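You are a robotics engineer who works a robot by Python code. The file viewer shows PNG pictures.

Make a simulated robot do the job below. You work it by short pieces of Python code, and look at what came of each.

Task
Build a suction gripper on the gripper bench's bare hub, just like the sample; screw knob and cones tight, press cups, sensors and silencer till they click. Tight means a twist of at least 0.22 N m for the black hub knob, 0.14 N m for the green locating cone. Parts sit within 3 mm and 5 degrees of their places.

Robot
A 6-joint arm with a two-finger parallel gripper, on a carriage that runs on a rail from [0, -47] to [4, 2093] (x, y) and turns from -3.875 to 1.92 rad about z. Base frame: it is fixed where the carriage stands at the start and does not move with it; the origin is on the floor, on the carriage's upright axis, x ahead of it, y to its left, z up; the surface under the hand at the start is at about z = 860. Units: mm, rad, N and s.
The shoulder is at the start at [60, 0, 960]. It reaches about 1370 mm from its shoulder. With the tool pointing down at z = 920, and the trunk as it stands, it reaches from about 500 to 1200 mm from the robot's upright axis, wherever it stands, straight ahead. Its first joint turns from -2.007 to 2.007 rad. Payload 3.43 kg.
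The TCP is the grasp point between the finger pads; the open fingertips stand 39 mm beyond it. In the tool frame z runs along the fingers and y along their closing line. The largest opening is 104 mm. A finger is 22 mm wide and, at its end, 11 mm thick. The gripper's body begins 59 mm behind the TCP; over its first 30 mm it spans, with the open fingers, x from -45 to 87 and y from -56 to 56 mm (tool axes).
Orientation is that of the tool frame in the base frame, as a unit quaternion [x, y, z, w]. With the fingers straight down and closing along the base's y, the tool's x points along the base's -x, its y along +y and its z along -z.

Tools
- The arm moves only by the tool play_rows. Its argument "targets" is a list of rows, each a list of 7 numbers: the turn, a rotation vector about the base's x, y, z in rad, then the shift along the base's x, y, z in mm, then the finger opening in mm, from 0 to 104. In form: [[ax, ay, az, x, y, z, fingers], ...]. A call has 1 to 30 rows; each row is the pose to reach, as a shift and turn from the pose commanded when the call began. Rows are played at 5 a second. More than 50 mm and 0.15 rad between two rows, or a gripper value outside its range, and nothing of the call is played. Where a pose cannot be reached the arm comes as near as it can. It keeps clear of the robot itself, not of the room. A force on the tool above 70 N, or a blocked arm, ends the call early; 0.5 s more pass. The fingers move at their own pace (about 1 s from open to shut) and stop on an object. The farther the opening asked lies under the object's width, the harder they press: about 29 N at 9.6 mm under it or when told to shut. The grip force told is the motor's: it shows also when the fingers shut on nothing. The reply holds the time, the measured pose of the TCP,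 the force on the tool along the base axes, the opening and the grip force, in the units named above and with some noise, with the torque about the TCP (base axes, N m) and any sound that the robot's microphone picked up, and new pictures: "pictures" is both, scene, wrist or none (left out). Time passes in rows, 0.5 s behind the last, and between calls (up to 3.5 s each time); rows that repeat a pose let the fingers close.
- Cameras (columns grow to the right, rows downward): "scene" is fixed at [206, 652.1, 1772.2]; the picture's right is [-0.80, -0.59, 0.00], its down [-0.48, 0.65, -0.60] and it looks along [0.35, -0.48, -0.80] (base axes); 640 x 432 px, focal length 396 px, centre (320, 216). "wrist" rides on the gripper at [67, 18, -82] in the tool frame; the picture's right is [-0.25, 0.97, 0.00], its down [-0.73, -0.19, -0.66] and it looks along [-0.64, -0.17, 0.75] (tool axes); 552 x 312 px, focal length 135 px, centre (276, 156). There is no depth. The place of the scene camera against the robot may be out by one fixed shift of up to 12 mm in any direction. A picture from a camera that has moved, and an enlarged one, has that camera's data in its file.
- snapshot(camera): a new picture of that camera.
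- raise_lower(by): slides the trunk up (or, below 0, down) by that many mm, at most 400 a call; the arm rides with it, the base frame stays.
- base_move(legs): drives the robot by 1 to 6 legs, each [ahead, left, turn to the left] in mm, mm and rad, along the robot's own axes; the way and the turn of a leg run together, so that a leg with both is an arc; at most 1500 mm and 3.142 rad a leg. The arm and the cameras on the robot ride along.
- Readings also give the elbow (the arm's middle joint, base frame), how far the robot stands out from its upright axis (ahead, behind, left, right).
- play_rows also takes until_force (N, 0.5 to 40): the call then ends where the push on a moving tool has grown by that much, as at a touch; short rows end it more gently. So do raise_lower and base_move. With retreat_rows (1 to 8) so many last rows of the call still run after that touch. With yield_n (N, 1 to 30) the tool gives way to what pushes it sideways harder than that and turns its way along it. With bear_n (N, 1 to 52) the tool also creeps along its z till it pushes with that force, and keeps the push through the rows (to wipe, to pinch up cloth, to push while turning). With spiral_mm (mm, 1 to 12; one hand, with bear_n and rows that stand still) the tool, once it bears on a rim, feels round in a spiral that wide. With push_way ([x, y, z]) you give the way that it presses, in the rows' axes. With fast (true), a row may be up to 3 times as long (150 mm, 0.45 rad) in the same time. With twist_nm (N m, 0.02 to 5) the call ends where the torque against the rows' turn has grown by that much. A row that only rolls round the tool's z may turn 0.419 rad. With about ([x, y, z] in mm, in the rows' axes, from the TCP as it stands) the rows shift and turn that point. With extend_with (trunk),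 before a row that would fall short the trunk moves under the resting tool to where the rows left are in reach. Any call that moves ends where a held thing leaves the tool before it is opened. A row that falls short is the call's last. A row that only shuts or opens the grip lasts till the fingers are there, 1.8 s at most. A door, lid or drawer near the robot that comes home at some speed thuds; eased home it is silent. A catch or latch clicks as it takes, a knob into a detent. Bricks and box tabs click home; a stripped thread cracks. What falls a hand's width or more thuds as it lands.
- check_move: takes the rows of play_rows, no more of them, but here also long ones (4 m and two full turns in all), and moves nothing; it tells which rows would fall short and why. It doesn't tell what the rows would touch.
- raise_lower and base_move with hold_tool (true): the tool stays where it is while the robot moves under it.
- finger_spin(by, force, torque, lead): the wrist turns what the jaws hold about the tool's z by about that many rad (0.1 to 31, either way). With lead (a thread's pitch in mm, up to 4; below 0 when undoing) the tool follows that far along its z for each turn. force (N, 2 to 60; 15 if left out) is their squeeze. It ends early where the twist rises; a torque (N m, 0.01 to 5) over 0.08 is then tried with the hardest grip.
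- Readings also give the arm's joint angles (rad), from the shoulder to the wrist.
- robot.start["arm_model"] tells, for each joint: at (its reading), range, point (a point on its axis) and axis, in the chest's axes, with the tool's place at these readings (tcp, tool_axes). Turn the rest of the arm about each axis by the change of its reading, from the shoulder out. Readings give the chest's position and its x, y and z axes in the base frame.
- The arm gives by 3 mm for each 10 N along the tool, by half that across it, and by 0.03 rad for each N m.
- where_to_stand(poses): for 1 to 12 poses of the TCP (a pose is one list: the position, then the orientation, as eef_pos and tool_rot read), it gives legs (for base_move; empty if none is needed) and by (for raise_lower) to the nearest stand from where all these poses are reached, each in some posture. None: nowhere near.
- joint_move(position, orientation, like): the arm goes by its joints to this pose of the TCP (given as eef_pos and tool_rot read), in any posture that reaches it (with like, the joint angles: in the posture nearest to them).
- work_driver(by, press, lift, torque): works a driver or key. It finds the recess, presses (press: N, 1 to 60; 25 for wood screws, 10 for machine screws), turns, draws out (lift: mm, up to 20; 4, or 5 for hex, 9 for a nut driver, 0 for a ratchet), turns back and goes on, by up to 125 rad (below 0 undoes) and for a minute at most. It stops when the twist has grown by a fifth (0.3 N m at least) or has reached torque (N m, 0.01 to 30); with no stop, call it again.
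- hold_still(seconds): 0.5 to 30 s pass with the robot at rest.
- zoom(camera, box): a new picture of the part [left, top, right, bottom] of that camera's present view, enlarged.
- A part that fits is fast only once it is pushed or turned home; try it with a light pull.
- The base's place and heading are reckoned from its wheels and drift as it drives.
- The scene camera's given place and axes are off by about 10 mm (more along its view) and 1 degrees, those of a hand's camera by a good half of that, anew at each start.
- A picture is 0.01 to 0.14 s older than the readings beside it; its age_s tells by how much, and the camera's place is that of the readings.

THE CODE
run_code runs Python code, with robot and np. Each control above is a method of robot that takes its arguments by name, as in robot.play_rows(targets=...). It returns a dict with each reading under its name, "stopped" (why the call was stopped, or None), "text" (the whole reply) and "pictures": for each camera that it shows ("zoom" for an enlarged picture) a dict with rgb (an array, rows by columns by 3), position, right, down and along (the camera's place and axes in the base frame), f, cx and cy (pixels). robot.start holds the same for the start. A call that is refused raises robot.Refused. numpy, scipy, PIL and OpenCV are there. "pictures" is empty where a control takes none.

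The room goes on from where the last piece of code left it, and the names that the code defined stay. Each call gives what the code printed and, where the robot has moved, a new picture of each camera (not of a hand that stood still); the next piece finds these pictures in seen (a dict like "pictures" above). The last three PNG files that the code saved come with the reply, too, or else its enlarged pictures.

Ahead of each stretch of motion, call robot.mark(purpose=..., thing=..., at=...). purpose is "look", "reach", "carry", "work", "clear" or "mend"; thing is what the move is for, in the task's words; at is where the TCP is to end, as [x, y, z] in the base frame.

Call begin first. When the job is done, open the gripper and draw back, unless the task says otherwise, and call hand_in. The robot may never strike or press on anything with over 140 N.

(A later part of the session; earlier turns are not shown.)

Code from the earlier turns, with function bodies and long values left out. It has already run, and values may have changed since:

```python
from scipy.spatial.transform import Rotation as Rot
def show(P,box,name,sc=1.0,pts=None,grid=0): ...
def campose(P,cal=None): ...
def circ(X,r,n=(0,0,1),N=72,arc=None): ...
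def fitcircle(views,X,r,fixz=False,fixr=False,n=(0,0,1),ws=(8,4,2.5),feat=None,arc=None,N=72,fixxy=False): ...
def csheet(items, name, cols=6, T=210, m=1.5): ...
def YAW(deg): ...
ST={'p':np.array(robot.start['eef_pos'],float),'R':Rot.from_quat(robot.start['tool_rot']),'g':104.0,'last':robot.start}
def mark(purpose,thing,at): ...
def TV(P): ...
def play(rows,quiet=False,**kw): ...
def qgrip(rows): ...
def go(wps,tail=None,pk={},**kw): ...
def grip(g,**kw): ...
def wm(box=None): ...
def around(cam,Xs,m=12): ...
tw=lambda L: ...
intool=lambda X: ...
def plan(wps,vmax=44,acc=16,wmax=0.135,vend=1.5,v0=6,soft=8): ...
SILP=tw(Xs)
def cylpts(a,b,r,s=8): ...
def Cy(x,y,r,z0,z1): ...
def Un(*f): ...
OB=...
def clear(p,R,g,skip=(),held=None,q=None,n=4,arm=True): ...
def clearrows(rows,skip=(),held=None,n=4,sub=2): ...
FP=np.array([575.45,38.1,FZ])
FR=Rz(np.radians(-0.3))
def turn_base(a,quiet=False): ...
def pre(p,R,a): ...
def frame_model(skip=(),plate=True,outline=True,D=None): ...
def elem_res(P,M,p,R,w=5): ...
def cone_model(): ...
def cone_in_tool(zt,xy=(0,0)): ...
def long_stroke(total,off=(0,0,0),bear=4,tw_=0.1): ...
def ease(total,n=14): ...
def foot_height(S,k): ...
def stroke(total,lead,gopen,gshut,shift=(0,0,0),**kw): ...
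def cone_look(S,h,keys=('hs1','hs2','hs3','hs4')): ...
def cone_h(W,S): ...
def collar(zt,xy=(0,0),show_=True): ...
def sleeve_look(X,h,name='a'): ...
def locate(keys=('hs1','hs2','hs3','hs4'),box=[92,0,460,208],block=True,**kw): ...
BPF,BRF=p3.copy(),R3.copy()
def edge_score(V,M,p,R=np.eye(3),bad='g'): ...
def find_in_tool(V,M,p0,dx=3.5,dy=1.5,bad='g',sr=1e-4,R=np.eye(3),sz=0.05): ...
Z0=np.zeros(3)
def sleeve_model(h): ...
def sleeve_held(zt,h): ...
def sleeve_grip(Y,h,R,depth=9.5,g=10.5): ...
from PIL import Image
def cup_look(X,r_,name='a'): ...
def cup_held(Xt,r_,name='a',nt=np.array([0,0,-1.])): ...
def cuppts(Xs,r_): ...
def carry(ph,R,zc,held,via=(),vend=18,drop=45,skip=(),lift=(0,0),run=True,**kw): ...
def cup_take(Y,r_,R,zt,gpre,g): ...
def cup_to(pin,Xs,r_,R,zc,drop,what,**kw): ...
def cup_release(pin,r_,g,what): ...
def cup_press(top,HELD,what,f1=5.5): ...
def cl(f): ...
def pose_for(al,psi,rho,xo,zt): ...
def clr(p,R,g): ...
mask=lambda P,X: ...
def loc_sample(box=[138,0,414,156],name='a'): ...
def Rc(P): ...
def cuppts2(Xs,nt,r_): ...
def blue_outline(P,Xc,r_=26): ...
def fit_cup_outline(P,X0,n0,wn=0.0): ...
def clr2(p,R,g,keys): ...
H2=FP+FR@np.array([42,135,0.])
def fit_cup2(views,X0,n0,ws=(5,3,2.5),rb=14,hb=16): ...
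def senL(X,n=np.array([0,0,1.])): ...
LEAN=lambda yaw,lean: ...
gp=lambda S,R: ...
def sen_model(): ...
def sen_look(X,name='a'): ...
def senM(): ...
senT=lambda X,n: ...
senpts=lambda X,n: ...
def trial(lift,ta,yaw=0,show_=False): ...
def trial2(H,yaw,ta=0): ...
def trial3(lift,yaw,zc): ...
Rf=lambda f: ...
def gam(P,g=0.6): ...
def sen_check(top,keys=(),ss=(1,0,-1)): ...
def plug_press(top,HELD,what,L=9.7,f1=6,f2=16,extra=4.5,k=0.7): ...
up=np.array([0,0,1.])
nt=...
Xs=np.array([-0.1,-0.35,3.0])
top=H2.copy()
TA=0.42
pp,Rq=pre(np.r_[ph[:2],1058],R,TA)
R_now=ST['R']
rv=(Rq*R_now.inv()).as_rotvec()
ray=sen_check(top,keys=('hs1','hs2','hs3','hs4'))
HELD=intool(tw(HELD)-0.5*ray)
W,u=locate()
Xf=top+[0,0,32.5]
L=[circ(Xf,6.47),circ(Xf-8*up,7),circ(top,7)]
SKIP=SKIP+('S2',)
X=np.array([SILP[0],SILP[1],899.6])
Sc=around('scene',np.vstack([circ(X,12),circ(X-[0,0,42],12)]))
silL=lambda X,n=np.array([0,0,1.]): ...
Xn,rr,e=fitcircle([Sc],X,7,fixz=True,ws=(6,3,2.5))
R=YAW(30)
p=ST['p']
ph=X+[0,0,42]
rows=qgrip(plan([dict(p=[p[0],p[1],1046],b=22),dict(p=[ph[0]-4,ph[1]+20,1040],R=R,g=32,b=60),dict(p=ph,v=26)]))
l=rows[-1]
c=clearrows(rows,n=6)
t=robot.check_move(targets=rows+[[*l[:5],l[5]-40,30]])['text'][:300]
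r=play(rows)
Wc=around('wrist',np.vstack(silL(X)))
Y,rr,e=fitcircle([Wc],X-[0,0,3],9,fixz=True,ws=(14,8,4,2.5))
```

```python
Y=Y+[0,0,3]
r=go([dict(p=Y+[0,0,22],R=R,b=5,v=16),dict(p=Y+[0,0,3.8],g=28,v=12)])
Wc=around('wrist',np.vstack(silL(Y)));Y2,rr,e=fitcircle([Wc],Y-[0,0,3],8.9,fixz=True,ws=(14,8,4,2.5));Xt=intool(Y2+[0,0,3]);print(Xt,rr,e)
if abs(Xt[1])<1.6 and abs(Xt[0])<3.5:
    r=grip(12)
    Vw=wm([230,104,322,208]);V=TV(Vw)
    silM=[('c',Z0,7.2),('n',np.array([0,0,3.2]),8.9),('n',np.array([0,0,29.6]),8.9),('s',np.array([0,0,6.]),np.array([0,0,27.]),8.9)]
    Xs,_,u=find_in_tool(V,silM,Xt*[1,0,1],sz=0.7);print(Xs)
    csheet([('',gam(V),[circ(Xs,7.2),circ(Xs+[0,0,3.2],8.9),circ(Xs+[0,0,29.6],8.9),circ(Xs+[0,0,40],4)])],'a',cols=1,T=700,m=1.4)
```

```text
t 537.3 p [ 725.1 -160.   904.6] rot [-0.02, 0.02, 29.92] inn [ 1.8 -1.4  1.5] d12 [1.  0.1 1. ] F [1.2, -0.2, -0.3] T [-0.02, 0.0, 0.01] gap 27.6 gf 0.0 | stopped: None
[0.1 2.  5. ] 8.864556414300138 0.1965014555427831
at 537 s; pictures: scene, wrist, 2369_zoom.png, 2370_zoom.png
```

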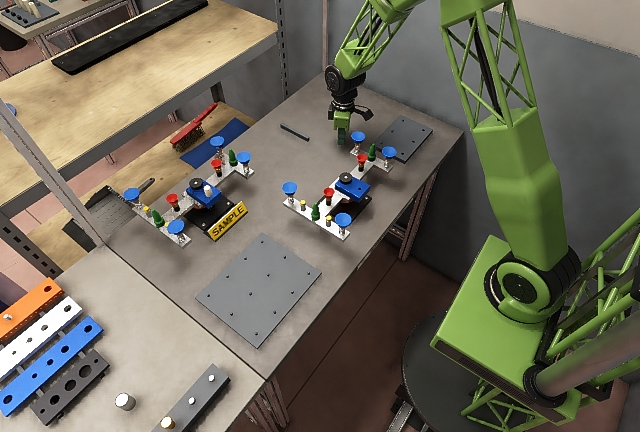

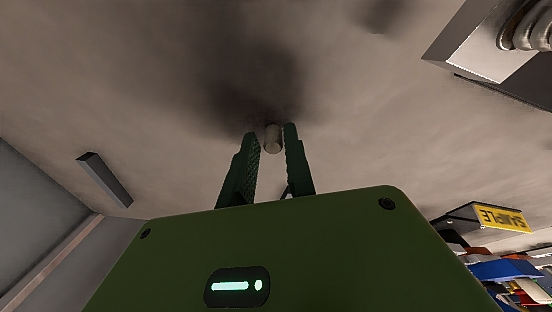

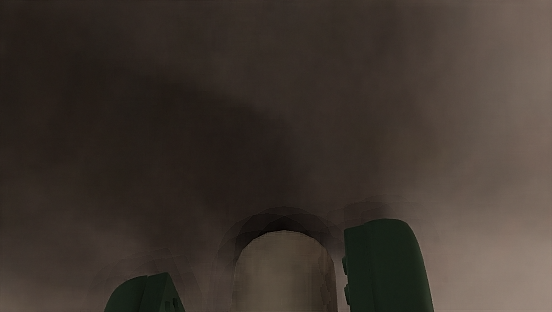

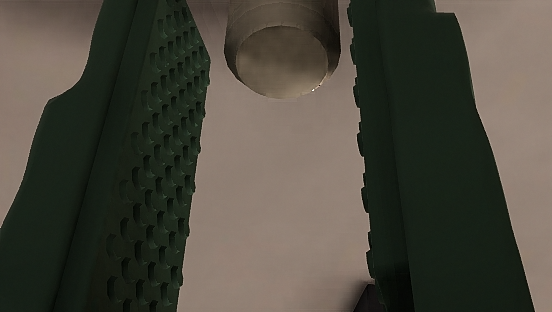

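```python
d=ST['R'].apply([0,1.5,0.9])
r=play([[0,0,0,*map(float,d),28.],[0,0,0,*map(float,d),28.],[0,0,0,*map(float,d),12.]])
Vw=wm([230,104,322,208]);V=TV(Vw)
silM=[('c',Z0,7.2),('n',np.array([0,0,3.2]),8.9),('n',np.array([0,0,29.6]),8.9),('s',np.array([0,0,6.]),np.array([0,0,27.]),8.9)]
Xs,_,u=find_in_tool(V,silM,np.array([0,0,ST['p'][2]-899.6]),sz=0.7);print(Xs)
csheet([('',gam(V),[circ(Xs,7.2),circ(Xs+[0,0,3.2],8.9),circ(Xs+[0,0,29.6],8.9),circ(Xs+[0,0,40],4)])],'a',cols=1,T=700,m=1.4)
HS=BPF+BRF@np.array([-47,0,0.]);Sc=around('scene',circ(HS,12));h_,rr,e=fitcircle([Sc],HS,4.6,fixz=True,ws=(5,3,2.5));print('hole',HS,h_,rr,e)
```

```text
t 538.3 p [ 724.1 -159.   904.1] rot [-0.06, 0.02, 30.04] inn [-0.6 -0.5  1. ] d12 [ 0.3 -1.3  0.4] F [0.4, 0.0, 0.4] T [0.03, 0.0, -0.02] gap 17.6 gf 13.7 | stopped: None
    mean force: [0.07, -0.13, -0.33]
track: shift [-0.32, -0.12, 0.36] turn [0.0, -0.0, 0.0] n 51 med 0.26 in 0.9
[-1.3 -0.1  4.9]
hole [528.7  38.6 955.3] [528.7  38.2 955.3] 4.442054860927548 0.20967748015081378
at 538 s; pictures: scene, wrist, a.png
```

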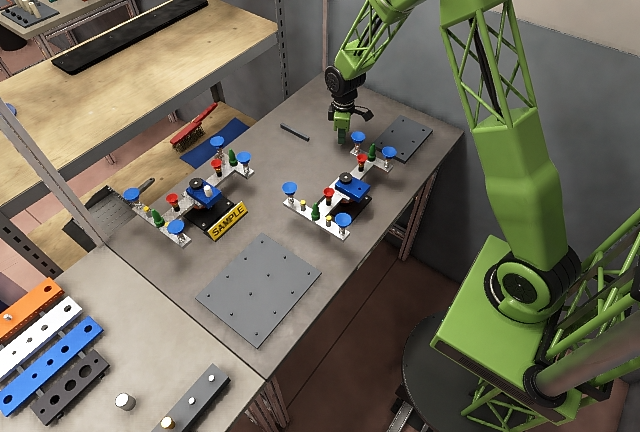

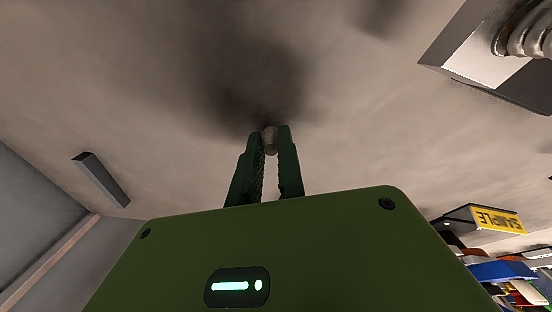

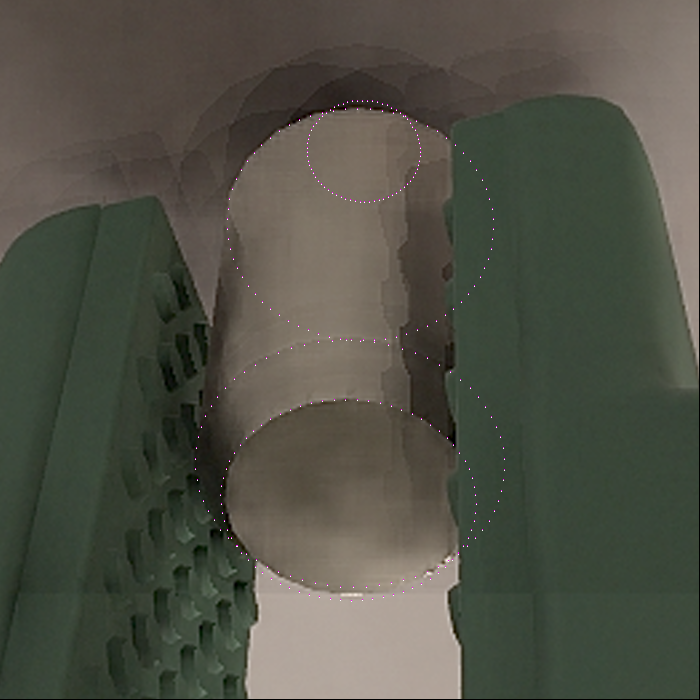

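```python
del OB['sil']
Xs=np.array([-1.15,-0.1,4.7]);nt=np.array([0,0,-1.]);HELD=Xs+[0,0,40]
silpts=np.vstack([cylpts(Xs,Xs+[0,0,30],9),cylpts(Xs+[0,0,30],HELD,4)])
top=np.array([528.7,38.3,955.3]);R=YAW(0);ph=top+[0,0,6]-R.apply(HELD)
print(clear(ph-[0,0,18],R,30)[0])
mark('carry','silencer',ph-[0,0,16])
r=carry(ph,R,1062,silpts,drop=50,via=[dict(p=[650,-90,1062],b=30)])
W,u=locate();Sc=around('scene',[top+[30,30,60],top-[30,30,20]])
hw,rr,e=fitcircle([W],top,4.55,fixz=True,fixr=True,arc=(1.7,4.6),ws=(6,3,2.5));print('hole in wrist view',hw,e)
V=TV(wm([230,104,322,208]));X2,_,_=find_in_tool(V,silM,Xs,sz=0.5);print(X2)
Xw0=tw(Xs);ray=(Xw0-20*up)-campose(W)[0];ray/=np.linalg.norm(ray);print('hole - stem',top-tw(HELD),ray)
L=lambda X:[circ(X-up*29.6,8.9),circ(X-40*up,4),circ(top,4.55)]
csheet([('wrist',gam(W,.7),L(Xw0))]+[(str(s),gam(Sc),L(Xw0+s*ray)) for s in (1,0,-1)],'a',cols=2,T=520,m=1.3)
```

```text
[(6.9, 'block', 'fingers'), (21.3, 'knob', 'fingers'), (29.1, 'frame', 'fingers'), (34.4, 'hub', 'fingers')]
15 [(5.9, 'block', 'held', 15), (6.4, 'table', 'held', 1), (19.5, 'knob', 'held', 15), (23.3, 'cupOnD', 'held', 7), (29.1, 'frame', 'held', 15)] every row is in reach
t 541.6 p [ 527.2   39.6 1005.9] rot [-0.04, 0.09, 0.04] inn [-0.4  1.6 -0.1] d12 [-0.2  0.3 -1.5] F [0.2, 0.0, -1.0] T [0.0, 0.01, -0.02] gap 17.6 gf 13.9 | stopped: None
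track: shift [0.25, -0.42, 1.2] turn [0.2, -0.06, 0.0] n 343 med 0.48 in 0.87
tool at [ 527.    40.1 1004.7]
hole in wrist view [528.2  38.2 955.3] 0.2139952969329067
track: shift [-0.25, -0.05, 0.3] turn [0.0, -0.0, 0.0] n 45 med 0.35 in 0.84
[-1.4 -0.1  5. ]
hole - stem [ 0.7 -1.5 -4.7] [ 0.5 -0.2 -0.8]
at 542 s; pictures: scene, wrist, a.png
```

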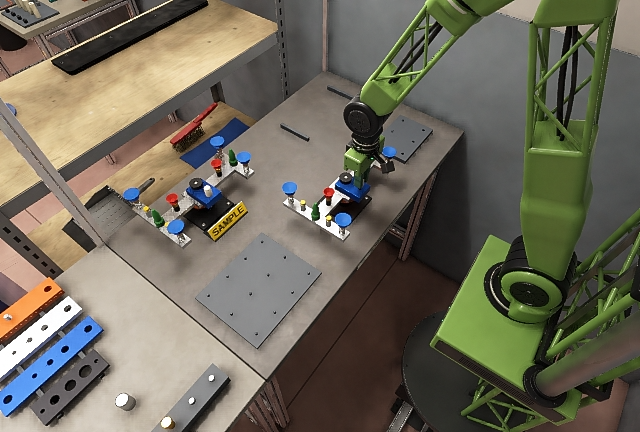

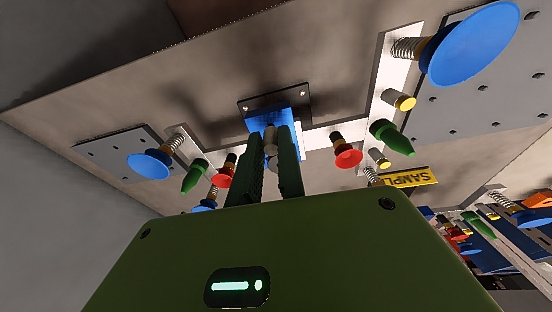

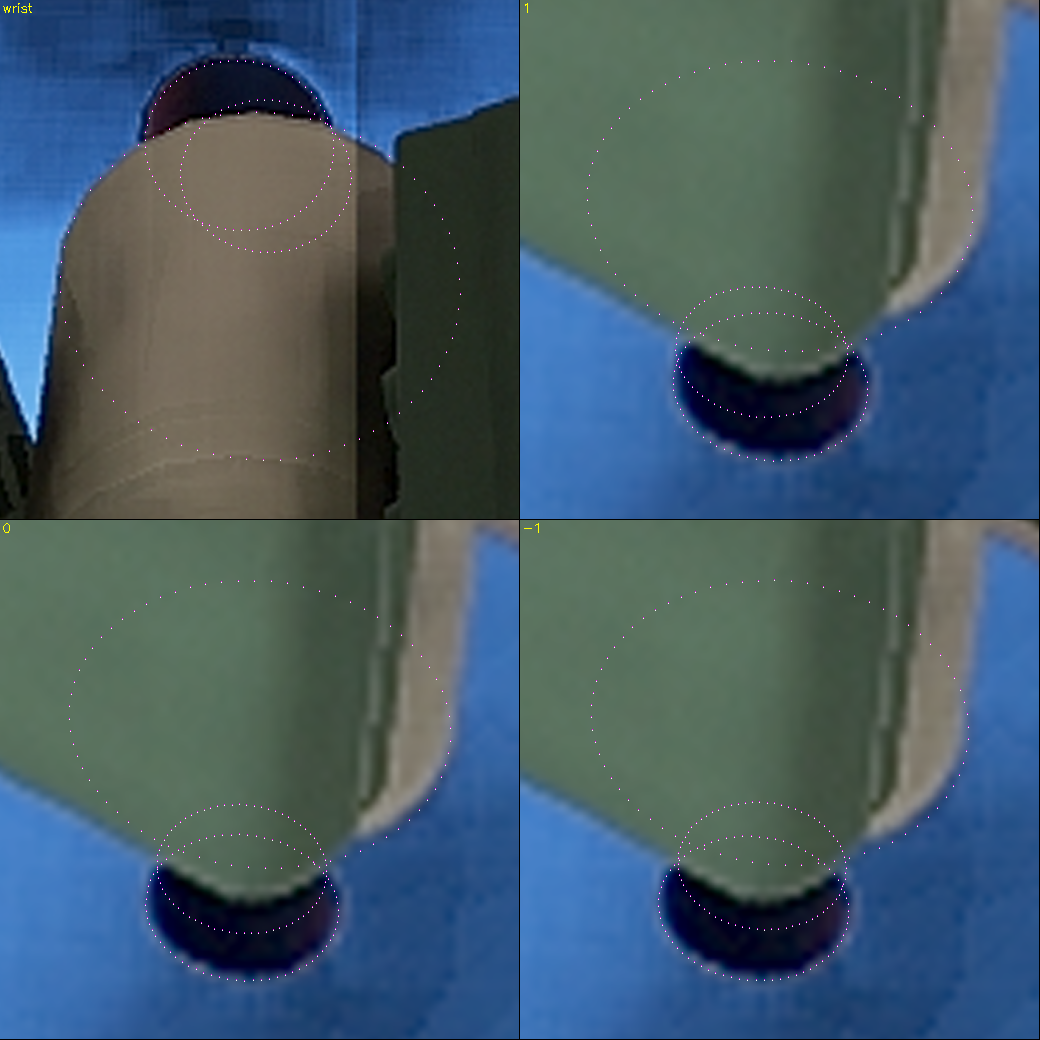

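```python
top=np.array([528.45,38.2,955.3])
r=plug_press(top,HELD,'silencer',L=10,k=0.6)
if r and 'snap' in r['text']:
    z=r['contact_force'][2]*0.3+1.5
    r=play([[0,0,0,0,0,float(z*f),12.] for f in (.4,.8,1,1,1)])
W,u=locate();Sc=around('scene',[top+[30,30,60],top-[30,30,20]])
Xf=top+[0,0,30];L=[circ(Xf,7.2),circ(Xf-3.2*up,8.9),circ(top,8.9)]
print('stem depth',top[2]-tw(HELD)[2],top-tw(HELD))
csheet([('wrist',gam(W,.7),L),('scene',gam(Sc),L)],'a',cols=2,T=600,m=1.3)
```

```text
t 543.1 p [527.5  38.9 993.8] rot [-0.25, 0.15, 0.08] inn [ 0.7 -0.5  0.8] d12 [-0.3  0.3 -0.8] F [0.7, -0.2, 0.1] T [-0.05, 0.01, 0.02] gap 17.6 gf 14.2 | stopped: None
depth 6.2
t 544.7 p [527.1  37.8 990.2] rot [-0.16, 0.16, 0.21] inn [-0.4 -1.1  4.7] d12 [-0.6  1.2  0.3] F [3.0, -3.7, 9.9] T [-0.07, -0.03, 0.02] gap 17.6 gf 13.7 | stopped: None
    heard: snap
t 545.8 p [527.2  37.8 990.2] rot [-0.22, 0.19, 0.21] inn [ 0.1 -0.  -4.4] d12 [-0.6  1.2  0.2] F [3.5, -3.1, 0.4] T [-0.04, 0.0, 0.0] gap 17.6 gf 13.9 | stopped: None
    mean force: [2.51, -3.27, -0.32]
track: shift [-0.22, -0.45, 0.99] turn [0.04, 0.04, 0.12] n 316 med 0.31 in 0.85
tool at [527.4  38.3 989.2]
stem depth 10.798271594629682 [ 0.   0.2 10.8]
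at 546 s; pictures: scene, wrist, a.png
```

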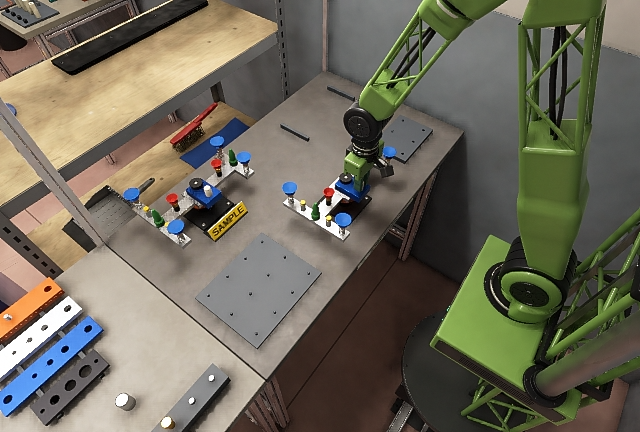

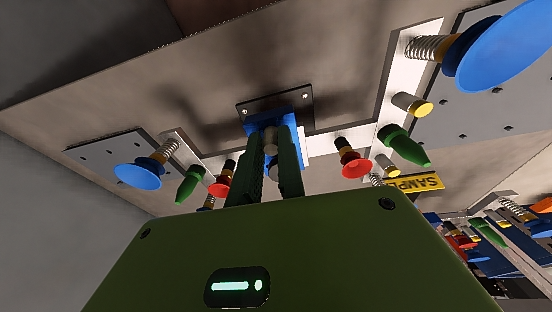

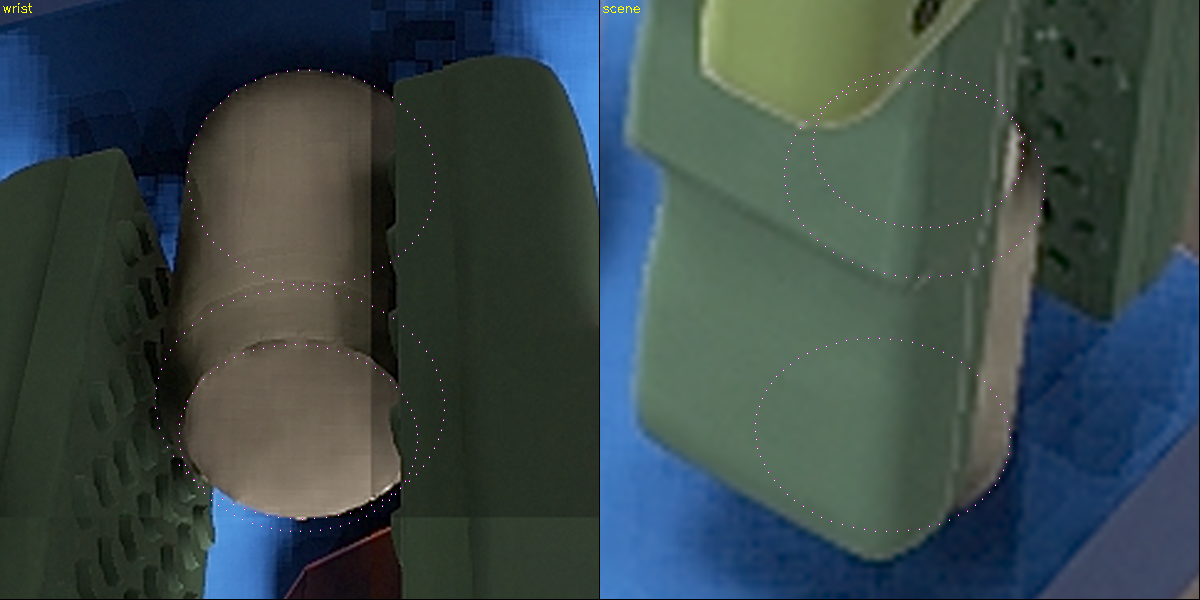

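```python
r=play([[0,0,0,0,0,z,12.] for z in (1.5,1.5,1.5)])
```

```text
t 546.5 p [527.4  38.2 990.6] rot [-0.25, 0.16, 0.13] inn [-0.2 -0.5 -0.5] d12 [-0.5  1.2  0.2] F [2.7, -4.2, -3.0] T [-0.06, -0.03, 0.05] gap 17.6 gf 14.1 | stopped: None
    mean force: [2.84, -3.56, -3.39]
at 547 s; pictures: scene, wrist
```

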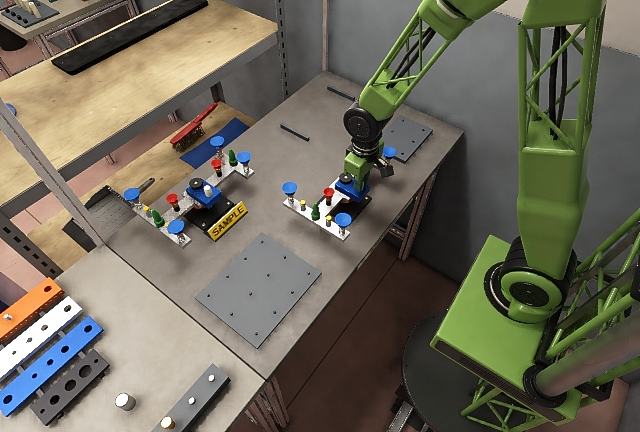

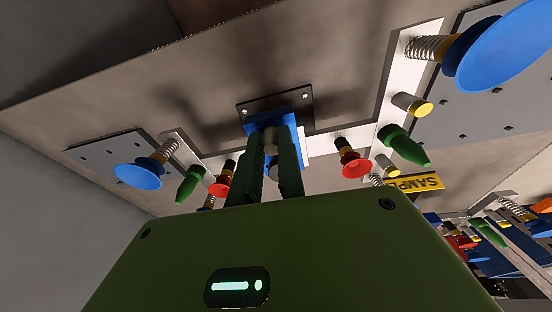

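```python
pe=np.array([535,10,1200.]);mark('clear','silencer',pe); r=grip(30)
OB['silH']=Cy(528.5,38.2,9,955,986);p=ST['p']
rows=qgrip(plan([dict(p=[p[0],p[1],1060],b=30),dict(p=pe,g=80)]))
c=clearrows(rows,n=4);t=robot.check_move(targets=rows)['text'][:200];print(len(rows),c,t);assert 'every row' in t
r=play(rows)
box=lambda c:np.array([c+[dx,dy,dz] for dx in(-110,110) for dy in(-160,160) for dz in(-20,70)])
SA=around('scene',box(FP),m=2);SB=around('scene',box(np.array([886,297.4,933.3])),m=2)
show(SA,SA['box'],'a',1.0);show(SB,SB['box'],'b',1.0)
WF=wm([92,0,460,208]);show(WF,[92*6,0,460*6,208*6],'c',0.6);
```

```text
t 547.5 p [527.3  38.1 990.5] rot [-0.22, 0.2, 0.16] inn [-0.2 -0.5 -0.4] d12 [-0.7  1.2  0.2] F [0.0, 0.2, 0.0] T [0.01, 0.04, -0.01] gap 29.6 gf 0.1 | stopped: None
    mean force: [0.3, -0.5, -0.17]
9 [(5.8, 'silH', 'fingers', 1), (15.5, 'block', 'fingers', 1), (21.5, 'knob', 'fingers', 1), (34.6, 'hub', 'fingers', 1)] every row is in reach
t 549.7 p [ 533.7   10.5 1201.1] rot [-0.16, 0.12, 0.18] inn [-1.7  0.6  1.4] d12 [-0.5 -1.4  0. ] F [0.3, 0.1, -0.3] T [-0.02, -0.02, -0.01] gap 80.1 gf 0.2 | stopped: None
at 550 s; pictures: scene, wrist, a.png, b.png, c.png
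```

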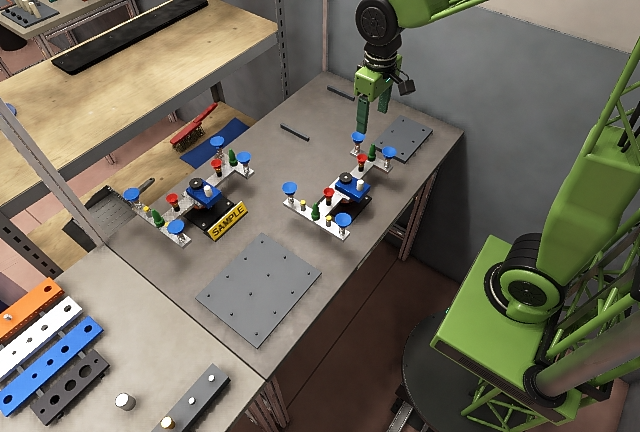

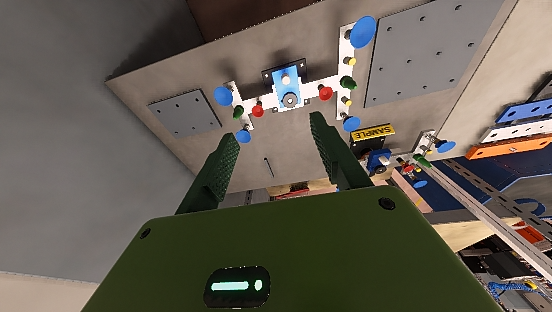

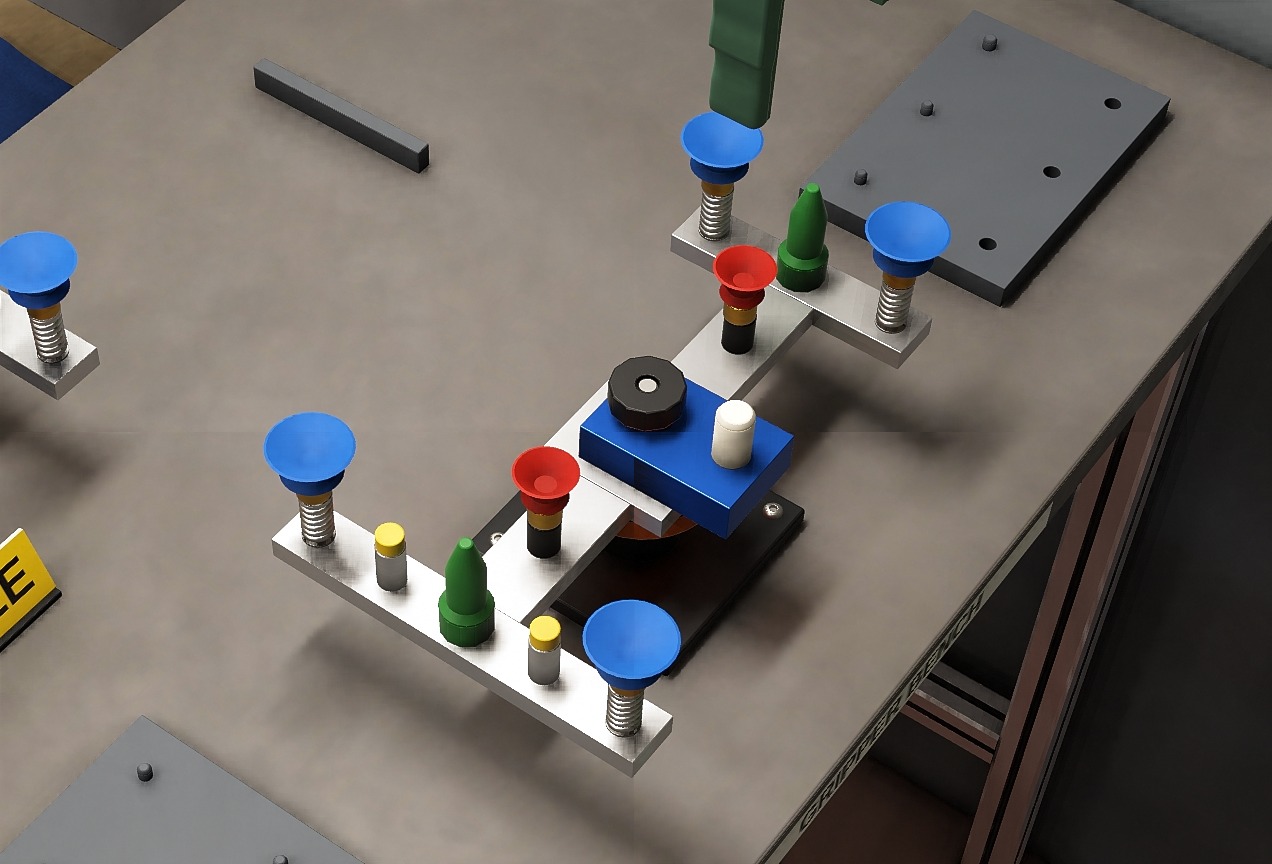

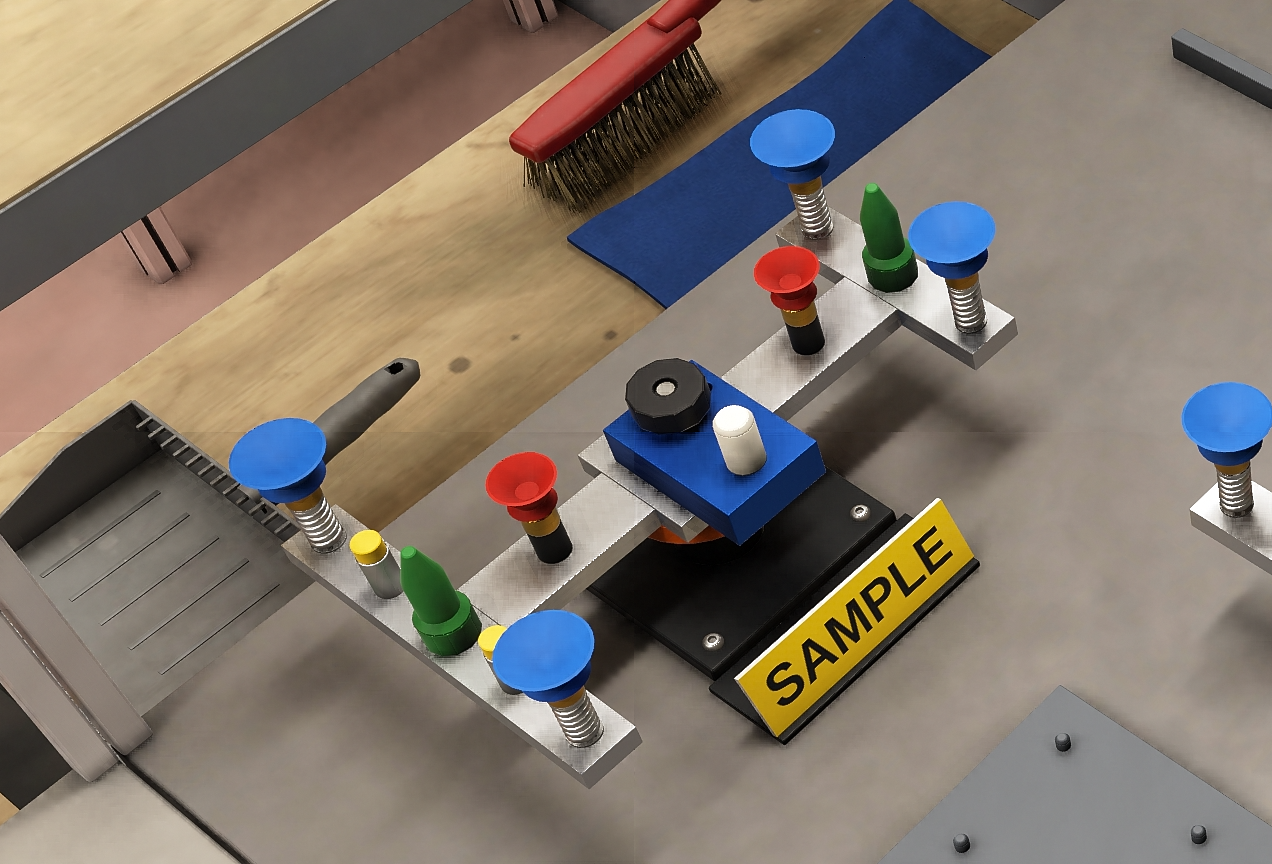

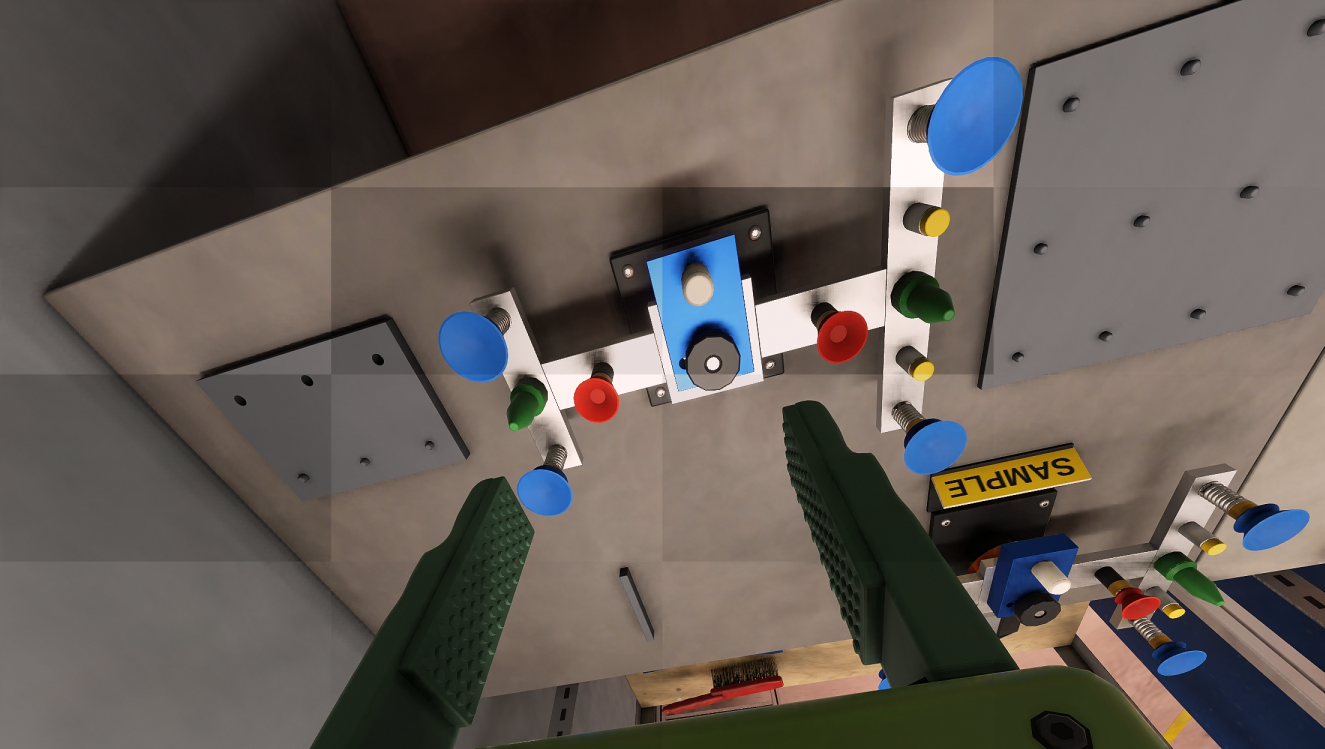

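```python
SPc=np.array([886,297.4,933.3])
parts=[('cupA',-85,135,60,19.9),('cupB',85,135,60,19.9),('cupC',-52,-135,60,19.9),('cupD',52,-135,60,19.9),('red+',0,78,50,14.9),('red-',0,-78,50,14.9),('sen1',-42,135,32.3,6.45),('sen2',42,135,32.3,6.45),('cone+',0,135,58.5,2.6),('cone-',0,-135,58.5,2.6),('sil',-47,0,52,7.2),('knob',0,0,38.5,17.5)]
items=[]
for k,x,y,h,r_ in parts:
    A=FP+FR@np.array([x,y,h]);B=SPc+[x,y,h]
    a_,_,ea=fitcircle([SA,WF],A,r_,fixr=True,ws=(5,3,2.5));b_,_,eb=fitcircle([SB],B,r_,fixr=True,fixxy=True,ws=(5,3,2.5));a2,_,_=fitcircle([SA],A,r_,fixr=True,fixxy=True,ws=(5,3,2.5))
    print(f'{k:6s} built off xy {np.round((a_-A)[:2],1)} top {a_[2]-FP[2]:.1f} (scene only {a2[2]-FP[2]:.1f})  sample top {b_[2]-SPc[2]:.1f}  e {ea:.2f} {eb:.2f}')
    items+=[(k,SA,[circ(a2,r_)]),('s',SB,[circ(b_,r_)])]
csheet(items,'a',cols=8,T=170,m=1.8)
s0=robot.start['pictures']['scene']['rgb'];s1=robot.snapshot(camera='scene')['pictures']['scene']['rgb']
Image.fromarray(np.hstack([s0,s1])).save('b.png')
```

```text
cupA   built off xy [-0.5 -0.7] top 59.6 (scene only 60.2)  sample top 61.0  e 0.29 0.25
cupB   built off xy [-0.2 -0.6] top 59.2 (scene only 60.2)  sample top 61.1  e 0.49 0.26
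cupC   built off xy [ 0.  -1.3] top 58.8 (scene only 59.9)  sample top 60.0  e 0.37 0.23
cupD   built off xy [ 0.5 -1.2] top 58.7 (scene only 60.0)  sample top 60.2  e 0.22 0.50
red+   built off xy [-0.3 -0.6] top 49.3 (scene only 50.1)  sample top 50.8  e 0.24 0.00
red-   built off xy [ 0.  -0.9] top 49.1 (scene only 50.0)  sample top 50.2  e 0.23 0.26
sen1   built off xy [-0.4 -0.7] top 31.4 (scene only 32.3)  sample top 33.1  e 0.29 0.28
sen2   built off xy [-0.2 -0.6] top 31.2 (scene only 32.2)  sample top 32.9  e 0.47 0.25
cone+  built off xy [-0.1 -0.4] top 57.5 (scene only 58.2)  sample top 58.2  e 0.32 0.89
cone-  built off xy [ 0.6 -1.6] top 56.2 (scene only 57.7)  sample top 57.9  e 0.47 0.46
sil    built off xy [ 0.2 -0.1] top 51.4 (scene only 51.6)  sample top 51.4  e 0.30 0.17
knob   built off xy [-0.  -0.3] top 38.1 (scene only 38.4)  sample top 39.2  e 0.53 0.30
at 550 s; pictures: a.png, b.png
```

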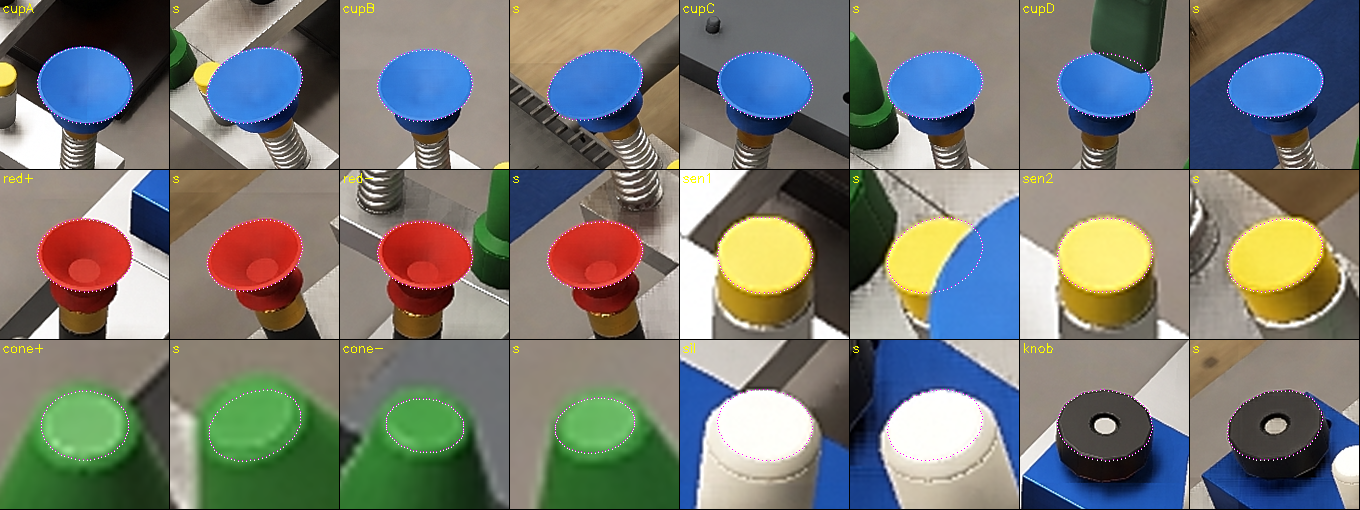

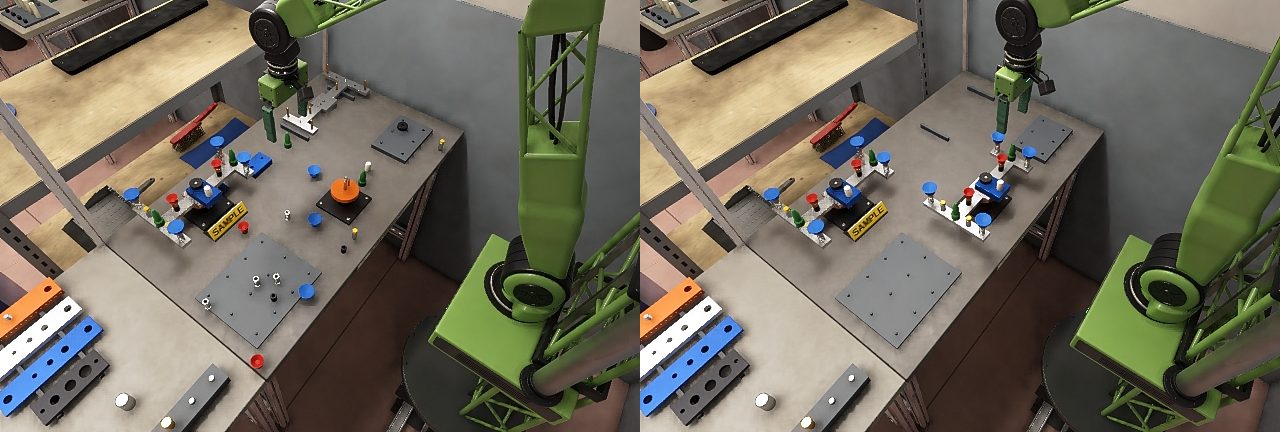

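Request:
hand_in()

```text
Handed in.
```

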